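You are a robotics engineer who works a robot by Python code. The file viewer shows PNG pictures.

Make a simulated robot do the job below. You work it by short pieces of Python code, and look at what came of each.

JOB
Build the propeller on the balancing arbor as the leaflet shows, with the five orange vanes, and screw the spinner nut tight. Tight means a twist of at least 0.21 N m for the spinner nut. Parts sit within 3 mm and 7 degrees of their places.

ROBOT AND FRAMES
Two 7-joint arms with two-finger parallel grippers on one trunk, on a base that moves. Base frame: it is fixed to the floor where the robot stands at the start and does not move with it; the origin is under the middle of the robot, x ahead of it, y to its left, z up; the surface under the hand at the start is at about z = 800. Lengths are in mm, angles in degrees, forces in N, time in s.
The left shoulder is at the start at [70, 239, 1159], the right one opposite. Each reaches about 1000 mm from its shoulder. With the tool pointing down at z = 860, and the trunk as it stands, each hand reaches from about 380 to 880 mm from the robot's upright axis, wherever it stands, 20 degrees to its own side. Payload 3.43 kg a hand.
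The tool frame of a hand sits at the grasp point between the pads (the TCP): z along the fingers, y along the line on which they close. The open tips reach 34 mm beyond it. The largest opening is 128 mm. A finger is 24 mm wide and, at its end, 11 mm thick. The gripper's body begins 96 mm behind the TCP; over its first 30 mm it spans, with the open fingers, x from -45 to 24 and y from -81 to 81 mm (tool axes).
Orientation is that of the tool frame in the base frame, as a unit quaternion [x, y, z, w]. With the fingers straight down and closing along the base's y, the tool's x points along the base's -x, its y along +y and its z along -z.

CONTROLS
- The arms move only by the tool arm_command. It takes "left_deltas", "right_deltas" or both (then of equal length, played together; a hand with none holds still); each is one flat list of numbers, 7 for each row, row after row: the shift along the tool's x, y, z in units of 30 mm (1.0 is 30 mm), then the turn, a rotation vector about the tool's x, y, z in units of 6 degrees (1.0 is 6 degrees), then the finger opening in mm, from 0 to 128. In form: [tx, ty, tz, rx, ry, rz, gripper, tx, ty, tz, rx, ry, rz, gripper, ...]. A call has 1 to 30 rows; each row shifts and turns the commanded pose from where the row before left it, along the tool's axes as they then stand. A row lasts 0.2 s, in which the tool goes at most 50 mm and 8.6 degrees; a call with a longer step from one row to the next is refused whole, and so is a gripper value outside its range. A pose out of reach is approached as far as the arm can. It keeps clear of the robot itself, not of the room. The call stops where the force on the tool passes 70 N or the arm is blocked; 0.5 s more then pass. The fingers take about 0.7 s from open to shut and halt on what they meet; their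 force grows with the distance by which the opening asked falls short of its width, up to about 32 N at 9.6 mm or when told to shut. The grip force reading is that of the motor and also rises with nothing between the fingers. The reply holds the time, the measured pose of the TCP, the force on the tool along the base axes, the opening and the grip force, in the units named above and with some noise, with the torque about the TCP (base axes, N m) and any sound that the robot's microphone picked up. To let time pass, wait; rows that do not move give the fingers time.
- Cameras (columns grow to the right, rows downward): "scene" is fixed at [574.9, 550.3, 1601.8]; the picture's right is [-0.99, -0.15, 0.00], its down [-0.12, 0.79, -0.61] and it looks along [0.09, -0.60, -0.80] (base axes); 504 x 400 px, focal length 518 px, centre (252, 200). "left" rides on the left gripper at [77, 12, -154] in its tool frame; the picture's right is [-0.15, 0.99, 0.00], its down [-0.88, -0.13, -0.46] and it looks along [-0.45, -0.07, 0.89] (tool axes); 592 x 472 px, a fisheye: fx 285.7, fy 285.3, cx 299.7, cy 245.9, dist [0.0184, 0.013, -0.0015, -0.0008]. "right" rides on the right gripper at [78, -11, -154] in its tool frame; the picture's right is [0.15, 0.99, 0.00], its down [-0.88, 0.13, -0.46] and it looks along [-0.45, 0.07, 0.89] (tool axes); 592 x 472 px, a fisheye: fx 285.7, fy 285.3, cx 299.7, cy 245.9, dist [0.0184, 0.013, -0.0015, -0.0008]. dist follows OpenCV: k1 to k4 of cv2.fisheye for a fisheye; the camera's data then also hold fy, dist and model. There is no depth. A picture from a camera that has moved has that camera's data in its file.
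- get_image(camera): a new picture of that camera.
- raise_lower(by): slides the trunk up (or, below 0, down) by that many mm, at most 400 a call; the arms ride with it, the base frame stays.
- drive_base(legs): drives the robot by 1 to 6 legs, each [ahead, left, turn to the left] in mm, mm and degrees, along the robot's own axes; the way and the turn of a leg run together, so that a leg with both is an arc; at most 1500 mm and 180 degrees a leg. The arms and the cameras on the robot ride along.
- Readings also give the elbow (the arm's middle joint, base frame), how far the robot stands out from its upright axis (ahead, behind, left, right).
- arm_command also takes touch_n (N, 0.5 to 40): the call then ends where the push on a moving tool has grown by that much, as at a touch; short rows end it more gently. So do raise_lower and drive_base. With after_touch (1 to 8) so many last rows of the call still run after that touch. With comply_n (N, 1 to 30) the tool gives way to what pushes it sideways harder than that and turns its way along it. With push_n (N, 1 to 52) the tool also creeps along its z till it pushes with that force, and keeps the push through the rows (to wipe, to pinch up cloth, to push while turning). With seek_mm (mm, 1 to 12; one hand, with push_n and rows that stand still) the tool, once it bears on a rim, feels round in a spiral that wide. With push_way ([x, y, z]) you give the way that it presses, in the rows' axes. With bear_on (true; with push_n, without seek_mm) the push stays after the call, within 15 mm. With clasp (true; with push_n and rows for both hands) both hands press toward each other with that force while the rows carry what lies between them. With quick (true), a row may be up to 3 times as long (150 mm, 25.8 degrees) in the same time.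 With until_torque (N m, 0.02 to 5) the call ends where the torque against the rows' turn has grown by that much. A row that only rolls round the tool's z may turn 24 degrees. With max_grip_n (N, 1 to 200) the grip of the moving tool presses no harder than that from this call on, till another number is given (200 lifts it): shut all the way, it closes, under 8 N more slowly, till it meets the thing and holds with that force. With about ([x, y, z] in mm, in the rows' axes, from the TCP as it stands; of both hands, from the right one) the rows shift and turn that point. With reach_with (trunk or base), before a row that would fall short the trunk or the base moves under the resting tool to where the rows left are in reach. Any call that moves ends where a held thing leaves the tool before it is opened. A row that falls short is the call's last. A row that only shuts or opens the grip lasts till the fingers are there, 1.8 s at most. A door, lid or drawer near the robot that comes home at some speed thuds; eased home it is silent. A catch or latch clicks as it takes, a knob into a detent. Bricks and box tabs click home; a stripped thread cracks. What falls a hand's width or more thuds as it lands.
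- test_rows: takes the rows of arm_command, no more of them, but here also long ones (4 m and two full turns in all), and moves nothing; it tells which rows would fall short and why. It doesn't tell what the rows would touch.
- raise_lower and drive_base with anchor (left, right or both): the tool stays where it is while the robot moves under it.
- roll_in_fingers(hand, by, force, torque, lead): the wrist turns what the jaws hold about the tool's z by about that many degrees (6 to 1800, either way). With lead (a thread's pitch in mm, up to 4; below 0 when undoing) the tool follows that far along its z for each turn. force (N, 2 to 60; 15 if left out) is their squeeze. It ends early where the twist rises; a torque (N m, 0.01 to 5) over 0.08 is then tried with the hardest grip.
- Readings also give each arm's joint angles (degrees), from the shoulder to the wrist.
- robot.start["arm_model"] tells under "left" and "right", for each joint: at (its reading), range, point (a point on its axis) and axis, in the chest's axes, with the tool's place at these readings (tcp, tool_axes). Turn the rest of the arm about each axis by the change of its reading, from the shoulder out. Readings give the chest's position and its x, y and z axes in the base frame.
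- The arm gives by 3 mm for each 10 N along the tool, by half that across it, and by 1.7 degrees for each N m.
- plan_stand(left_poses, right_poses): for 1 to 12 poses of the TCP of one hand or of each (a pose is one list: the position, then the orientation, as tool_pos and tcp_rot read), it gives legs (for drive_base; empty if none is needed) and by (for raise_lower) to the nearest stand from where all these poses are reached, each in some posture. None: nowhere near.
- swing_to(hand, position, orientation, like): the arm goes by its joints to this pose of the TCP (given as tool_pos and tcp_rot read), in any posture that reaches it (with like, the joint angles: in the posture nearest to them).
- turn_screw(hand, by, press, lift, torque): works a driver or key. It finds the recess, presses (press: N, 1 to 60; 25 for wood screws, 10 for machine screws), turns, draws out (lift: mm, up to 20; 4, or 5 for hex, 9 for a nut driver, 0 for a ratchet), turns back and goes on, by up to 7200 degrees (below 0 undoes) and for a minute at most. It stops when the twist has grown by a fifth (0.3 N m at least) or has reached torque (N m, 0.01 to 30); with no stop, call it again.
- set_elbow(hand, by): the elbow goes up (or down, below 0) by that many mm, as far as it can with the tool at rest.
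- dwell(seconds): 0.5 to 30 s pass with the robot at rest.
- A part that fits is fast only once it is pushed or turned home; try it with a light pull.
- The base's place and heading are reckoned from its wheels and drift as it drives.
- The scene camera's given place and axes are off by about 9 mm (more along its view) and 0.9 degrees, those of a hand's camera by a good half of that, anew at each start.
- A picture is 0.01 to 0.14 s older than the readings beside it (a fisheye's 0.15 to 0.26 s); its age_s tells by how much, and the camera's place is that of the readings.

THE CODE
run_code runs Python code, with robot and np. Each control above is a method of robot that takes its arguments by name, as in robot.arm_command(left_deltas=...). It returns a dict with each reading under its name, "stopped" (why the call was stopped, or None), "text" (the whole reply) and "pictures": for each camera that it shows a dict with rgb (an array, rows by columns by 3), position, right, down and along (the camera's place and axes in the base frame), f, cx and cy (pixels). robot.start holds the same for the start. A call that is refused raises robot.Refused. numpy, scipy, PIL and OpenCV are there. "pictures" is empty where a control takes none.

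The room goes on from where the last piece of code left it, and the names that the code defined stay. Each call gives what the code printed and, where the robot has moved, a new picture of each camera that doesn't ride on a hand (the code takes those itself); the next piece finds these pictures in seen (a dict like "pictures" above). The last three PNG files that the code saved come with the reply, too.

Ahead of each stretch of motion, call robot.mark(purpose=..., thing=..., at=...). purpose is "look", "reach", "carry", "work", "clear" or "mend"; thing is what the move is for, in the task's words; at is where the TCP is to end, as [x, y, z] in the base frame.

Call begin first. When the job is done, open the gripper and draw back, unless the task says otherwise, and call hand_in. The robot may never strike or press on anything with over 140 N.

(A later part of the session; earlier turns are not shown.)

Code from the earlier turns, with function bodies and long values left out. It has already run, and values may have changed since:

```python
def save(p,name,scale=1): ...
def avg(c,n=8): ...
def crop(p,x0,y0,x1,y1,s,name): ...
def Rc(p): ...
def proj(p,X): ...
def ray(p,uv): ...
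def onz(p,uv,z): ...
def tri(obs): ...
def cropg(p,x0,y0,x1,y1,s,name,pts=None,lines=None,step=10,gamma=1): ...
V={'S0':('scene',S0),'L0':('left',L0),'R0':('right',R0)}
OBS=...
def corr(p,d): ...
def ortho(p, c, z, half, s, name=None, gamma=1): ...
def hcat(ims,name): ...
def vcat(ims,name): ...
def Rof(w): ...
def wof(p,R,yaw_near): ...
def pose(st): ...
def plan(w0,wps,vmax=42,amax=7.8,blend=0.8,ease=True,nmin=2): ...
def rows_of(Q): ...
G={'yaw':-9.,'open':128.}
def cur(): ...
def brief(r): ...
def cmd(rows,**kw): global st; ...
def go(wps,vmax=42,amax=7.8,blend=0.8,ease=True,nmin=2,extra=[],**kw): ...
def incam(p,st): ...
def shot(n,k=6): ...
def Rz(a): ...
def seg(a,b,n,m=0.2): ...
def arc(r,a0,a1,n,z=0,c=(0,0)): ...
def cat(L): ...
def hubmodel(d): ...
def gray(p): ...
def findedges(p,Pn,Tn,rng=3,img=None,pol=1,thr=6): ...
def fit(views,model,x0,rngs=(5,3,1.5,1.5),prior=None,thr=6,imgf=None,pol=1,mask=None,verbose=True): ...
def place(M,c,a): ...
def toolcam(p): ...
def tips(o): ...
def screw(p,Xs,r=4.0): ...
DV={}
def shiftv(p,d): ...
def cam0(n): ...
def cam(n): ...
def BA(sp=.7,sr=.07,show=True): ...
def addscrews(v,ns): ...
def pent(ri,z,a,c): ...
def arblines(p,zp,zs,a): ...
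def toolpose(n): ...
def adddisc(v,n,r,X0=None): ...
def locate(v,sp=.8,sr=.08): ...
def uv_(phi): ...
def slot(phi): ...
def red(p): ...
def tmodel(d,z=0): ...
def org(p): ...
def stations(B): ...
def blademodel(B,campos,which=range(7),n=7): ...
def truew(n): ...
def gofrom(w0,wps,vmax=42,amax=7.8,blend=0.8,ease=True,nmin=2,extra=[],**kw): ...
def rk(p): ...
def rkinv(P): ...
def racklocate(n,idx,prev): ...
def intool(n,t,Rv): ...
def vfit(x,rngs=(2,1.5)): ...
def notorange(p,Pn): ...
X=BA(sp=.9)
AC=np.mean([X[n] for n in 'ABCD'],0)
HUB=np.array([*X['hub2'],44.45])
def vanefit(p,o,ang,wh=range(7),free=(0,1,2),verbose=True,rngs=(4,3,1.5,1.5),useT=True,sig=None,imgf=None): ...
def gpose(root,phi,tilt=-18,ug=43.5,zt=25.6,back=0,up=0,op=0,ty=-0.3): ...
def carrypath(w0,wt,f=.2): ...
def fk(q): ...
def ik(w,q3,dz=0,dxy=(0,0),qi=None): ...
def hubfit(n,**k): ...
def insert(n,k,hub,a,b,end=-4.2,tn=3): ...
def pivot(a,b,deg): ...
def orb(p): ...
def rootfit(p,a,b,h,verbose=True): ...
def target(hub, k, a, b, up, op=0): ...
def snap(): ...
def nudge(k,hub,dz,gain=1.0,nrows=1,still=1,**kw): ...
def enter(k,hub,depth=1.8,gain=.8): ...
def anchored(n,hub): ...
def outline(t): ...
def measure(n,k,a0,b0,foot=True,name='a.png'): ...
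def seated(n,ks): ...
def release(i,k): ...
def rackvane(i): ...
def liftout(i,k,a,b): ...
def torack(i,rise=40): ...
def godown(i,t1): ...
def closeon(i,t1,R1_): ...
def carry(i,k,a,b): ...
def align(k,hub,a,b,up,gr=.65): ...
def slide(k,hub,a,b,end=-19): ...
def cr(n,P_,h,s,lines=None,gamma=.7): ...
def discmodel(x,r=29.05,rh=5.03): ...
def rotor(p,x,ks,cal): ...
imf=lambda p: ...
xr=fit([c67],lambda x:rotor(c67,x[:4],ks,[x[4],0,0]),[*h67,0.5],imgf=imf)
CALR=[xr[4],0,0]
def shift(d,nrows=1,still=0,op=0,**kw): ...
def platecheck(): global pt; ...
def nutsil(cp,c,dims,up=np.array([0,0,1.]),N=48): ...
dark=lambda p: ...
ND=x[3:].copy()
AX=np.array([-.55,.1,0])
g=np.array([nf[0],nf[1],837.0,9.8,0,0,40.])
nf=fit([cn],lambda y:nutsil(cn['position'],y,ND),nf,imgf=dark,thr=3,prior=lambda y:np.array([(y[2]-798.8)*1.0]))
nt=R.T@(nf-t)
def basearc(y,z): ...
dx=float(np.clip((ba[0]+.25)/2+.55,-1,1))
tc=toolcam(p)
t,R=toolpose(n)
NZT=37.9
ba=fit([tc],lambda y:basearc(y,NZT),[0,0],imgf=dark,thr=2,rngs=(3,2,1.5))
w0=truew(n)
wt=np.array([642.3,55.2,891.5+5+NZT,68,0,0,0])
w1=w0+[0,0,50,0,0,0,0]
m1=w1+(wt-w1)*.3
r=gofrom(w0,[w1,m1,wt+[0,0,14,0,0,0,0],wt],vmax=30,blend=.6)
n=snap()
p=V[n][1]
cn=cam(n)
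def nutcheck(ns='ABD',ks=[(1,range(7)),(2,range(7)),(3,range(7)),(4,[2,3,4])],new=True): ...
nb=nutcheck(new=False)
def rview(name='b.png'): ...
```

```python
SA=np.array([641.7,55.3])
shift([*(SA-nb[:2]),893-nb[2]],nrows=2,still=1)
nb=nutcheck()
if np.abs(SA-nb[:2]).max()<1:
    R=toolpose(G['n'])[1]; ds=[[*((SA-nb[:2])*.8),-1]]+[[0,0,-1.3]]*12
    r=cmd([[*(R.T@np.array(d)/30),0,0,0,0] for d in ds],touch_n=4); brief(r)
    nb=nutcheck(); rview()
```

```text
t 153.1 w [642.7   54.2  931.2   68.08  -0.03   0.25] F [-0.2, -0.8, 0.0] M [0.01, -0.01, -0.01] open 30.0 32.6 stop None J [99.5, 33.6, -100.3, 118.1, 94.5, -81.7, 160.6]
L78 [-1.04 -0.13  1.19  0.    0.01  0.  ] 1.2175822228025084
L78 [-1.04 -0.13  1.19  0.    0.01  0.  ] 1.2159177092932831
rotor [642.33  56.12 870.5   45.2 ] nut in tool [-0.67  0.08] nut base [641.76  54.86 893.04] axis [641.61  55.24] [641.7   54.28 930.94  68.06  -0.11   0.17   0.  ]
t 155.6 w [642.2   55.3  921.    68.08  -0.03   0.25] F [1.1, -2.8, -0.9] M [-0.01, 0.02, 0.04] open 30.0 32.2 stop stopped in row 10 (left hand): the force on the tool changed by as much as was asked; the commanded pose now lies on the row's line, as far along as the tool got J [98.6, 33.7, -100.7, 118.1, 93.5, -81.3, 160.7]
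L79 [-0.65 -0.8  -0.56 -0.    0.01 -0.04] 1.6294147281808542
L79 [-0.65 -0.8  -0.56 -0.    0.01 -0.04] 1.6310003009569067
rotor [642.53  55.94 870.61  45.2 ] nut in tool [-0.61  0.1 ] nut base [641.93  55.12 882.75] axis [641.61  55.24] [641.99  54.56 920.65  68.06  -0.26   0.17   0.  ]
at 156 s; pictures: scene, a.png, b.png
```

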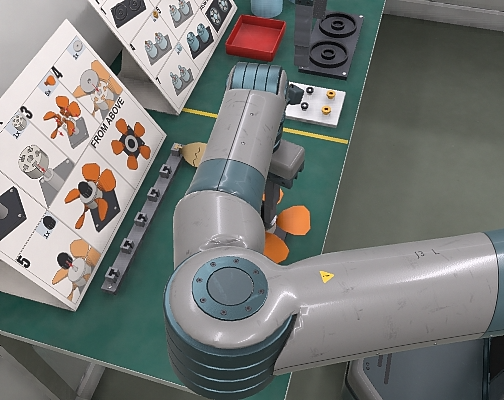

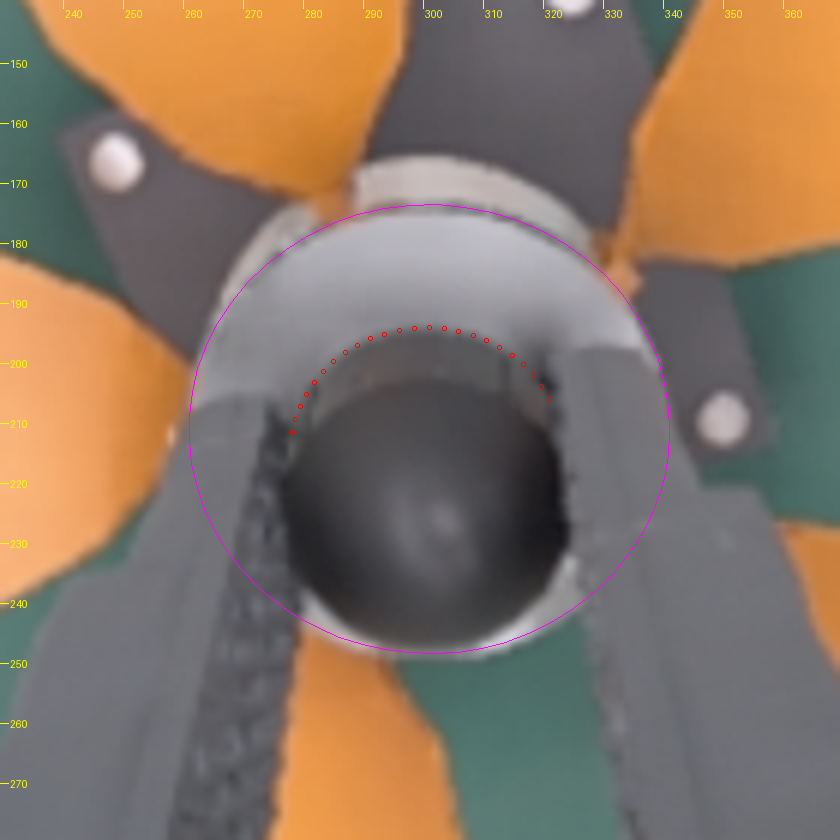

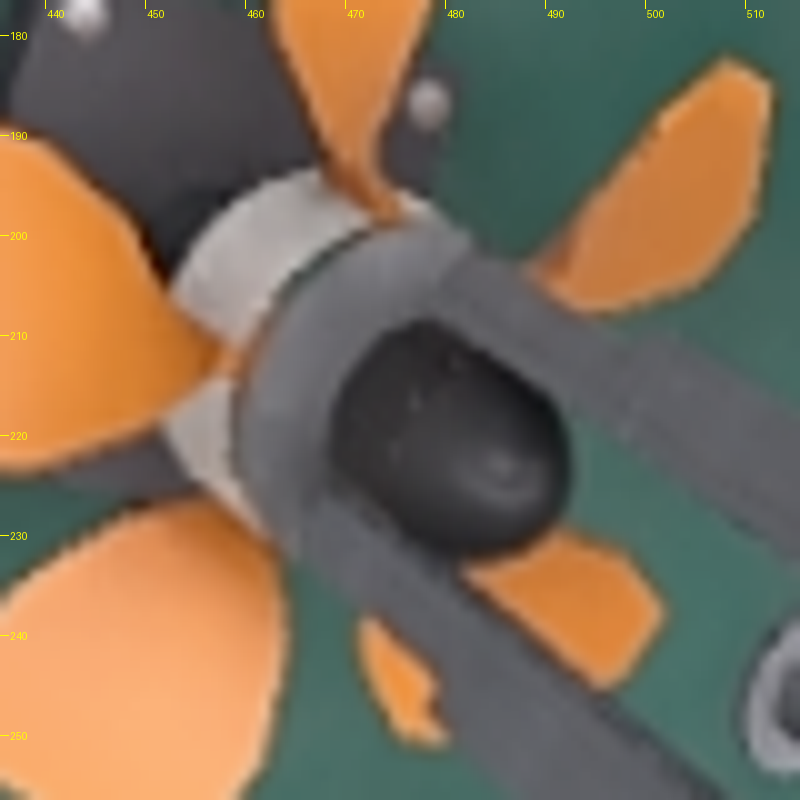

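```python
robot.mark(purpose="work",thing="spinner nut",at=[642,55,915])
R=toolpose(G['n'])[1]
rows=[[*(R.T@np.array([.12,-.35,0])/30),0,0,1.2,0]]+[[0,0,0,0,0,3.4,0]]*15
r=cmd(rows,push_n=4,until_torque=0.15); G['yaw']=r['left_joint angles'][6]-92.5; brief(r)
print([l for l in r['text'].split('\n') if not l.startswith(('right','chest'))])
nb=nutcheck(ns='AC',ks=[(0,range(7)),(1,range(7)),(2,range(7)),(3,[2,3,4])]); rview()
cropg(V[G['n']][1],100,50,500,350,3,'a.png',step=50,pts=proj(cam(G['n']),[X[q] for q in 'ABCD']))
```

```text
t 160.2 w [ 642.     55.6   922.1  -244.93   -0.1     0.06] F [1.0, -2.2, 2.9] M [0.01, -0.05, 0.03] open 30.0 31.9 stop None J [90.7, 34.3, -90.8, 118.1, 90.1, -89.3, -152.1]
['t: 160.2', 'left_tool_pos: [642.0, 55.6, 922.1]', 'left_tcp_rot: [0.844, -0.537, 0.0, 0.001]', 'left_force: [1.0, -2.2, 2.9]', 'left_moment: [0.01, -0.05, 0.03]', 'left_opening: 30.0', 'left_grasp_force: 31.9', 'left_joint angles: [90.7, 34.3, -90.8, 118.1, 90.1, -89.3, -152.1]', 'left_elbow: [621.0, 393.5, 1160.1]', "left joints allow a turn about the tool's z of: [10.0, -320.0]", 'trunk travel left (down, up): [-638.0, 302.0]', 'robot x, y, heading: [112.5, 18.4, -8.9]', 'stands out: [583.0, 299.0, 520.0, 538.0]']
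L80 [ 0.69  0.56 -0.47  0.   -0.    0.1 ] 18.99164101485574
L80 [ 0.69  0.56 -0.47  0.   -0.    0.1 ] 18.99394712329352
rotor [641.92  56.37 870.15  44.43] nut in tool [-0.6   0.19] nut base [641.68  55.6  881.29] axis [641.61  55.24] [ 642.13   55.17  919.19 -245.     -0.06    0.03    0.  ]
at 160 s; pictures: scene, b.png, a.png
```

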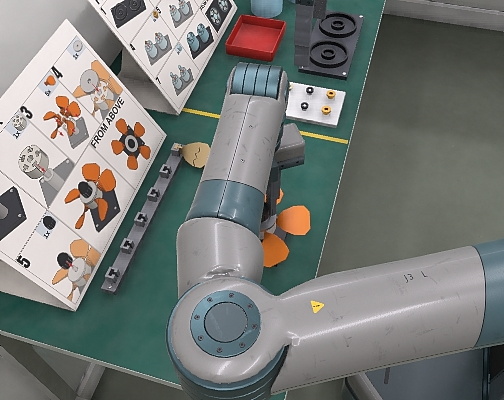

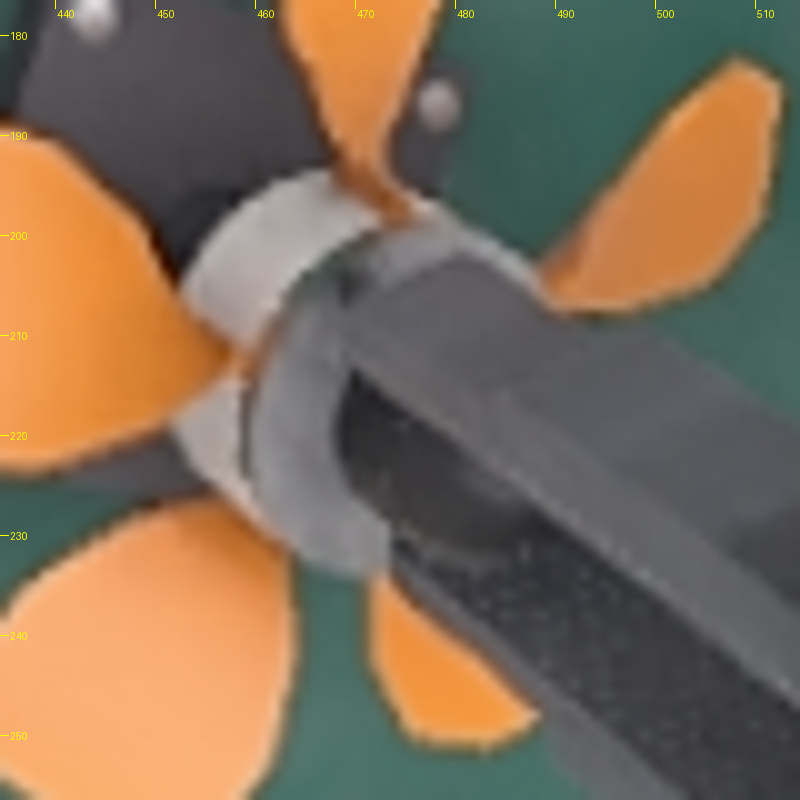

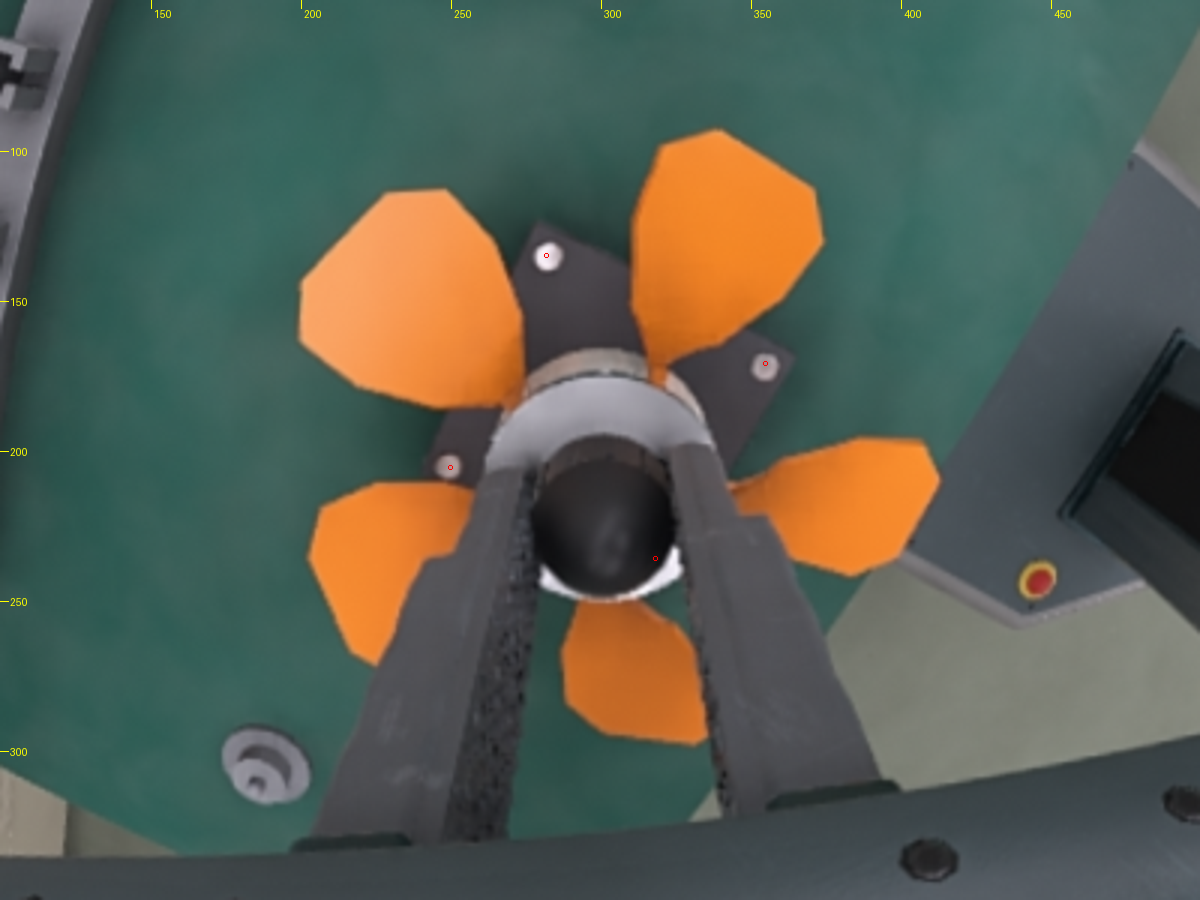

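```python
st=r=robot.roll_in_fingers(hand='left',by=1440,force=15,lead=1.4)
G['yaw']=r['left_joint angles'][6]-92.5; G['open']=r['left_opening']; brief(r)
print([l for l in r['text'].split('\n') if not l.startswith(('right','chest'))])
n=snap(); cn=cam(n); print(truew(n)); rview()
cropg(V[n][1],150,90,450,320,4,'a.png',step=50,pts=proj(cn,[X[q] for q in 'ABCD']))
```

```text
t 221.1 w [642.4   55.2  916.7    0.11   0.11   0.34] F [-0.2, 0.9, 0.4] M [-0.04, 0.0, -0.01] open 47.4 0.0 stop it turns too hard, or the strokes slip, at about 0.41 N m J [71.6, 31.0, -66.5, 118.0, 82.1, -109.1, 91.6]
['t: 221.1', 'left_tool_pos: [642.4, 55.2, 916.7]', 'left_tcp_rot: [-0.001, 1.0, -0.001, -0.003]', 'left_force: [-0.2, 0.9, 0.4]', 'left_mean force: [-0.06, 0.76, 0.02]', 'left_moment: [-0.04, 0.0, -0.01]', 'left_opening: 47.4', 'left_grasp_force: 0.0', 'left_joint angles: [71.6, 31.0, -66.5, 118.0, 82.1, -109.1, 91.6]', 'left_elbow: [610.9, 374.3, 1049.0]', 'trunk travel left (down, up): [-637.0, 303.0]', 'robot x, y, heading: [112.5, 18.4, -8.9]', 'stands out: [563.0, 299.0, 513.0, 537.0]', 'fingers rolled: 1133.0', 'strokes: 10', 'stopped: it turns too hard, or the strokes slip, at about 0.41 N m']
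[641.68  54.64 916.5    0.06   0.09   0.31  47.4 ]
at 221 s; pictures: scene, b.png, a.png
```

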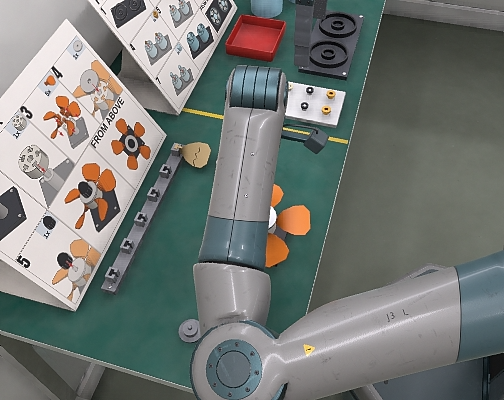

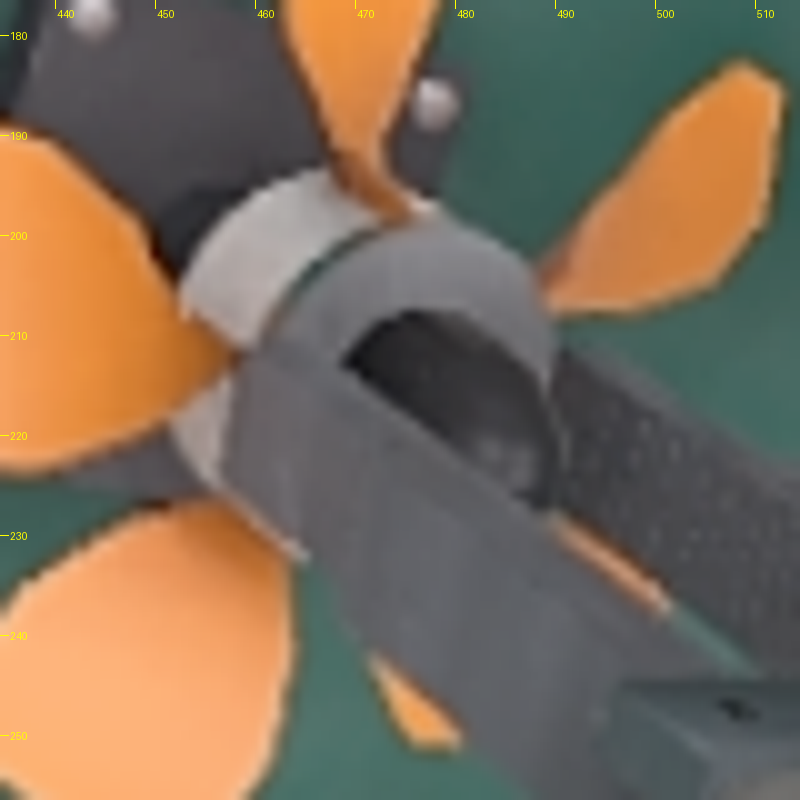

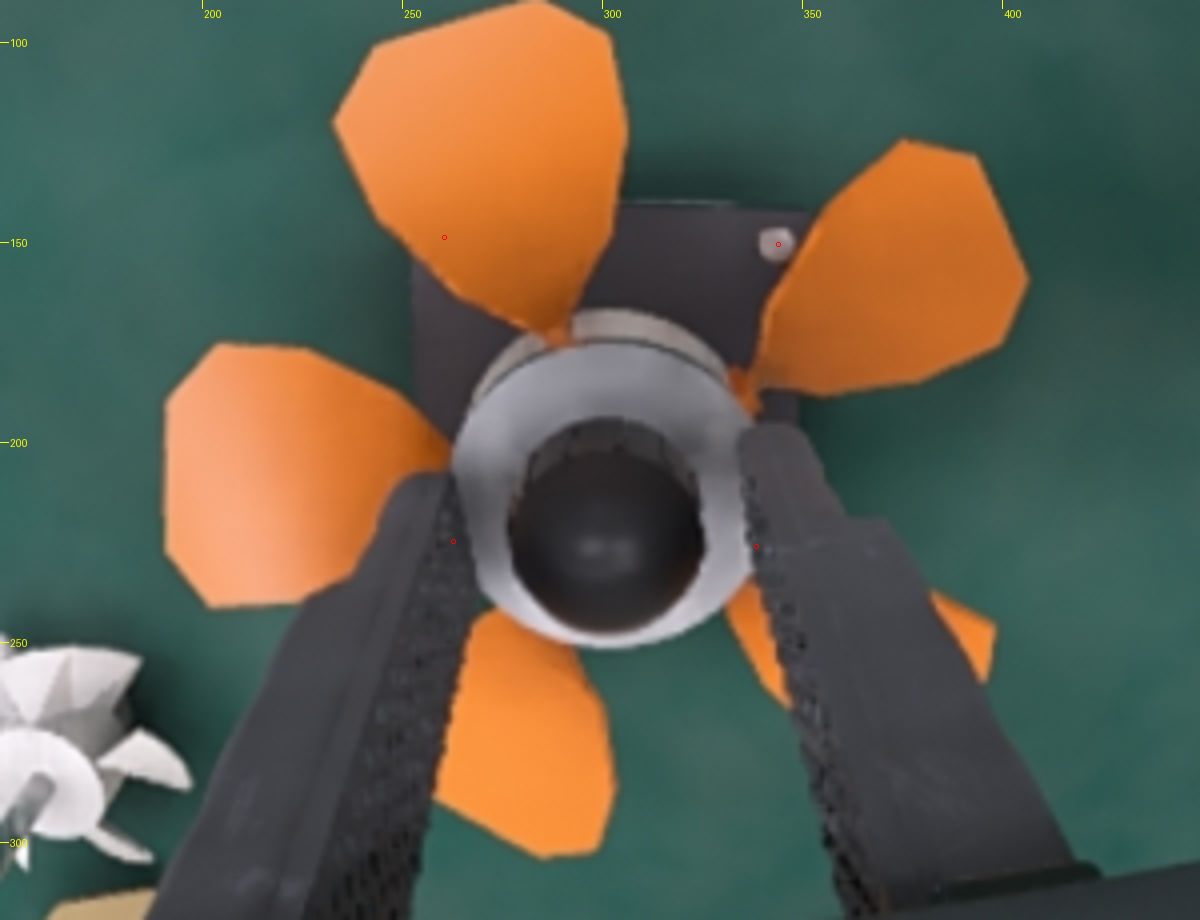

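```python
robot.mark(purpose="work",thing="spinner nut",at=[642,55,916])
tc=toolcam(V[n][1]); ba=fit([tc],lambda y:basearc(y,39.2),[-.6,.2],imgf=dark,thr=2,rngs=(3,2,1.5))
r=cmd([[0,(ba[1]-.15)/30,0,0,0,0,36],[0]*7,[0]*7],max_grip_n=200); brief(r); y0=cur()[3]
r=cmd([[0,0,0,0,0,.1,0]]*20,until_torque=0.25); brief(r); print('turned',cur()[3]-y0)
print([l for l in r['text'].split('\n') if not l.startswith(('right','chest'))])
```

```text
fit [-0.87  0.46] n 24 med 0.123
t 222.6 w [642.1   55.   916.2   -0.     0.     0.23] F [0.2, 1.1, -0.1] M [-0.24, 0.01, 0.01] open 30.3 32.2 stop None J [72.6, 31.3, -67.5, 117.9, 82.7, -108.3, 91.7]
t 223.8 w [642.1   55.1  916.2   -0.92   0.12   0.34] F [-0.1, -4.8, 1.2] M [0.27, 0.07, -0.14] open 30.3 31.8 stop stopped in row 4 (left hand): the torque grew by the amount asked; the commanded pose is now the measured one J [75.8, 32.4, -71.9, 118.0, 84.2, -104.4, 91.2]
turned -0.91671291262309
['t: 223.8', 'left_tool_pos: [642.1, 55.1, 916.2]', 'left_tcp_rot: [0.008, 1.0, -0.001, -0.003]', 'left_force: [-0.1, -4.8, 1.2]', 'left_moment: [0.27, 0.07, -0.14]', 'left_opening: 30.3', 'left_grasp_force: 31.8', 'left_joint angles: [75.8, 32.4, -71.9, 118.0, 84.2, -104.4, 91.2]', 'left_elbow: [617.1, 383.4, 1075.3]', "left joints allow a turn about the tool's z of: [260.0, -80.0]", 'trunk travel left (down, up): [-637.0, 303.0]', 'robot x, y, heading: [112.5, 18.3, -8.9]', 'stands out: [563.0, 299.0, 519.0, 538.0]', 'stopped in row 4 (left hand): the torque grew by the amount asked; the commanded pose is now the measured one']
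at 224 s; pictures: scene
```

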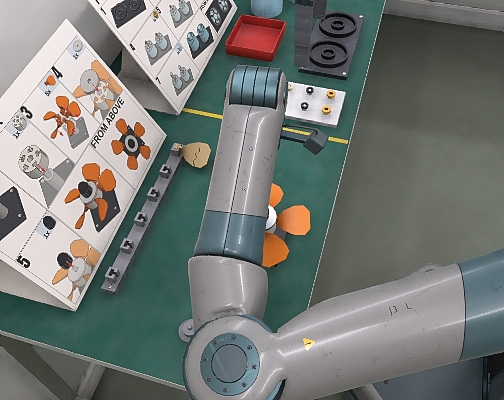

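```python
for i in range(6):
    r=cmd([[0,(-.3/30 if i==0 else 0),0,0,0,(.2 if i==0 else .08),0]]); brief(r)
    if r['left_moment'][2]>0.28: break
print([l for l in r['text'].split('\n') if 'sound' in l or 'heard' in l], 'turned',cur()[3]-y0)
```

```text
t 224.5 w [642.2   55.1  916.1   -1.03   0.12   0.34] F [-0.1, 0.4, 0.9] M [0.26, -0.09, 0.31] open 30.3 32.5 stop None J [76.8, 32.7, -73.5, 117.9, 84.5, -103.2, 90.9]
[] turned -1.0312961834600503
at 224 s; pictures: scene
```

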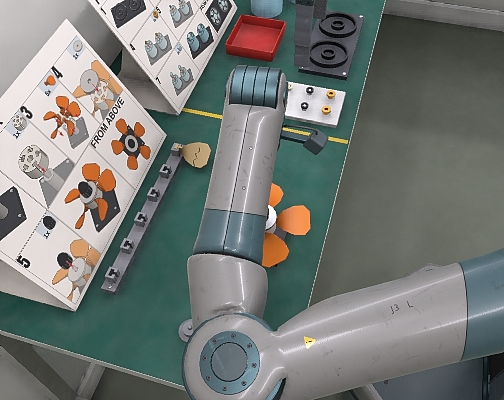

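```python
robot.mark(purpose="clear",thing="spinner nut",at=[600,170,1050])
r=cmd([[0,0,0,0,0,0,50]]); brief(r)
c=cur(); r=go([c+[0,0,60,0,0,0,0],[600,170,1050,c[3],0,0,50]],vmax=34)
n=snap(); p=V[n][1]; cn=cam(n)
Sf=avg('scene',6); Rf=avg('right',8); V['Rf']=('right',Rf); DV['Rf']=DV['R1'].copy()
x2=fit([cn],lambda x:rotor(cn,x,[(k,range(7)) for k in (2,3,4)],CALR),xr[:4],imgf=imf)
cr_=cam('Rf'); x3=fit([cr_],lambda x:rotor(cr_,x,[(k,range(7)) for k in range(5)],CALR),xr[:4],imgf=imf)
pl=fit([cr_],lambda x:arc(29.05,0,355,72,x3[2]+7,x),x3[:2],rngs=(3,2,1.5))
ns=fit([cr_],lambda y:nutsil(cr_['position'],[pl[0],pl[1],y[0]],ND),[x3[2]+7],imgf=dark,rngs=(3,2,1.5)); print('nut base over plate top',ns[0]-x3[2]-7)
cropg(p,0,0,592,400,2,'a.png',step=50,pts=proj(cn,list(X.values())))
hcat([cr('Rf',[642,55,880],60,6,gamma=.9),cr(n,[642,55,880],90,4,gamma=.9)],'b.png')
```

```text
t 225.2 w [642.1   55.1  916.2   -1.72   0.01   0.46] F [0.3, 0.0, -0.1] M [0.0, -0.04, -0.03] open 50.2 0.1 stop None J [76.9, 32.7, -73.5, 117.9, 84.6, -103.1, 90.4]
t 227.4 w [ 599.5   170.2  1051.5    -1.72    0.11   -0.  ] F [0.4, -0.1, 0.1] M [0.03, -0.02, 0.02] open 50.2 0.1 stop None J [98.0, 49.7, -75.3, 127.8, 107.0, -102.8, 88.1]
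fit [641.92  55.14 870.85  45.05] n 147 med 0.098
fit [644.19  56.63 871.84  44.98] n 245 med 0.088
fit [642.82  55.13] n 64 med 0.072
fit [878.76] n 48 med 0.166
nut base over plate top -0.08140117841492156
at 227 s; pictures: scene, a.png, b.png
```

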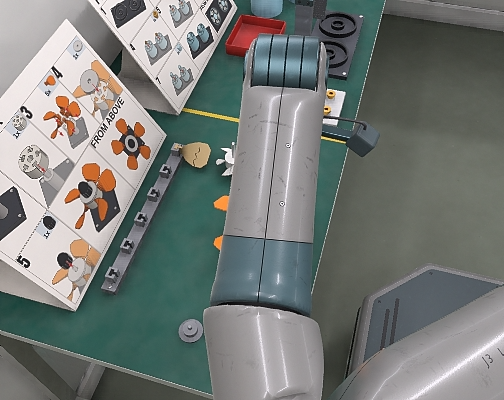

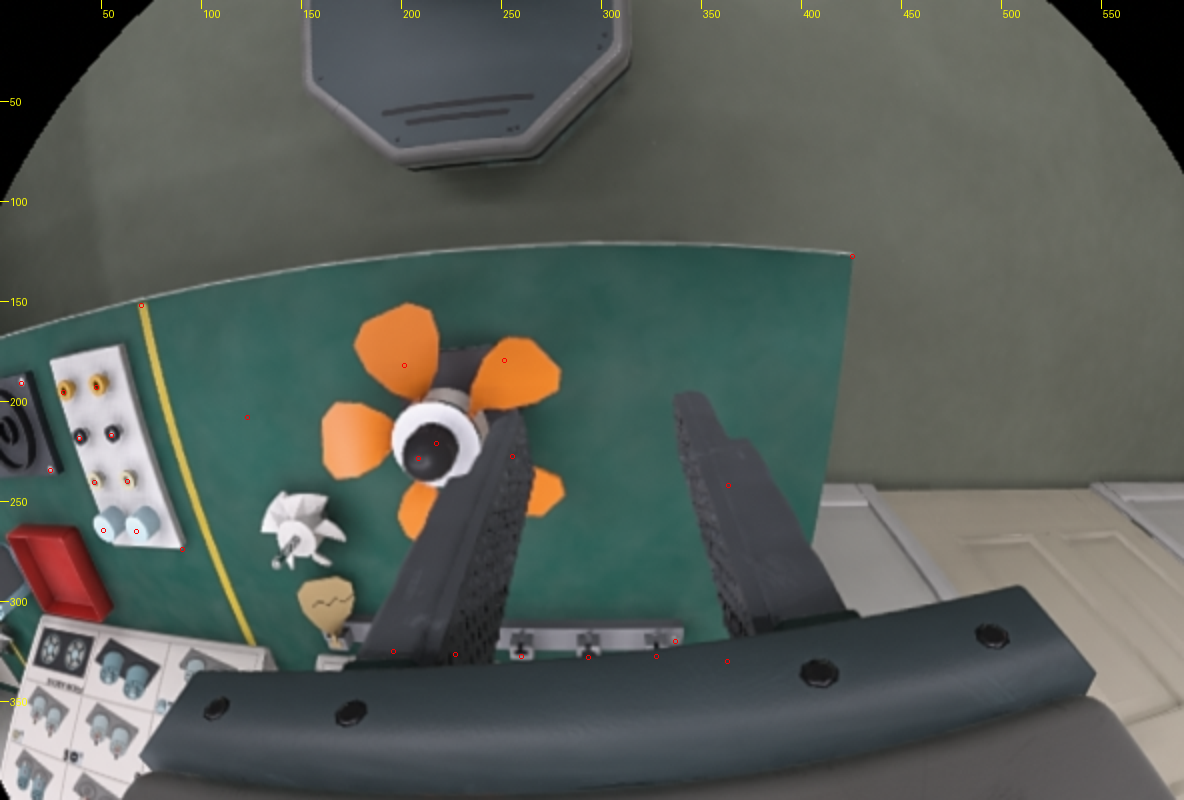

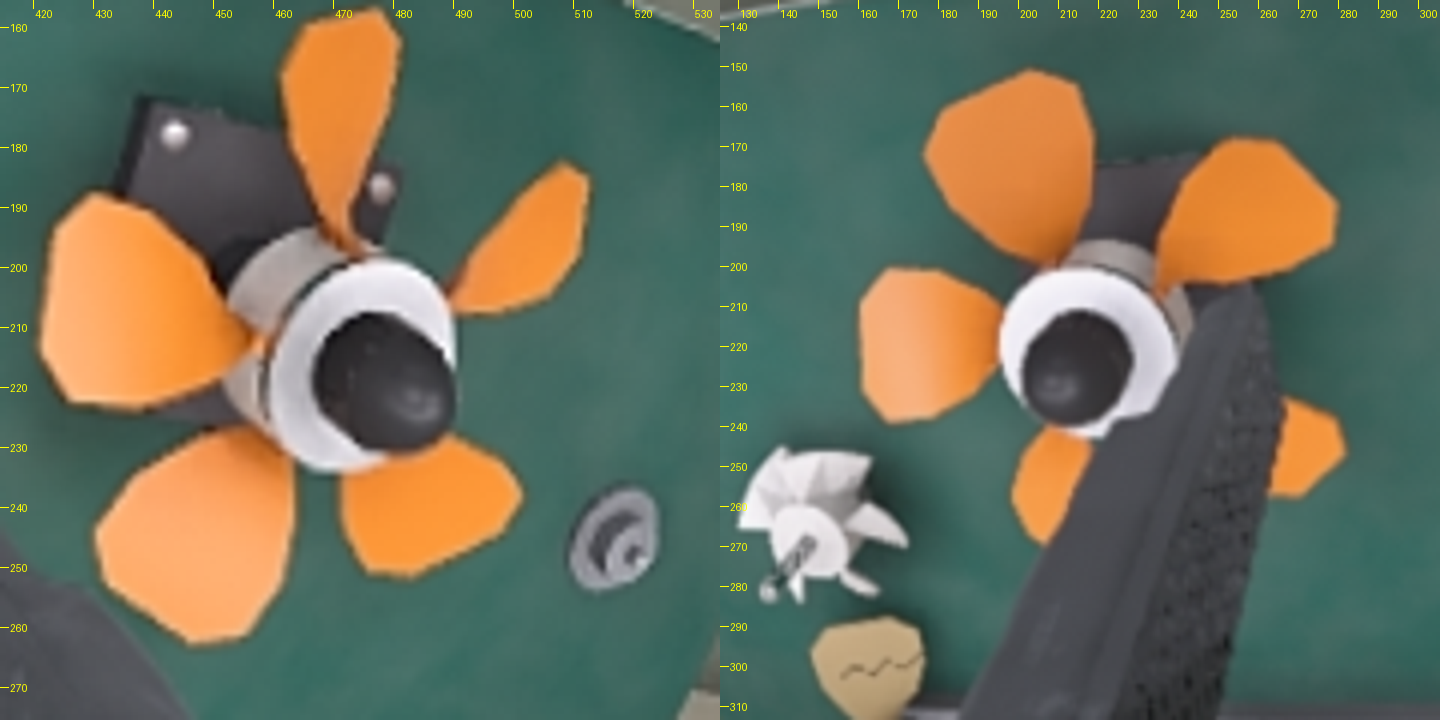

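Request:
hand_in()

```text
Handed in.
```

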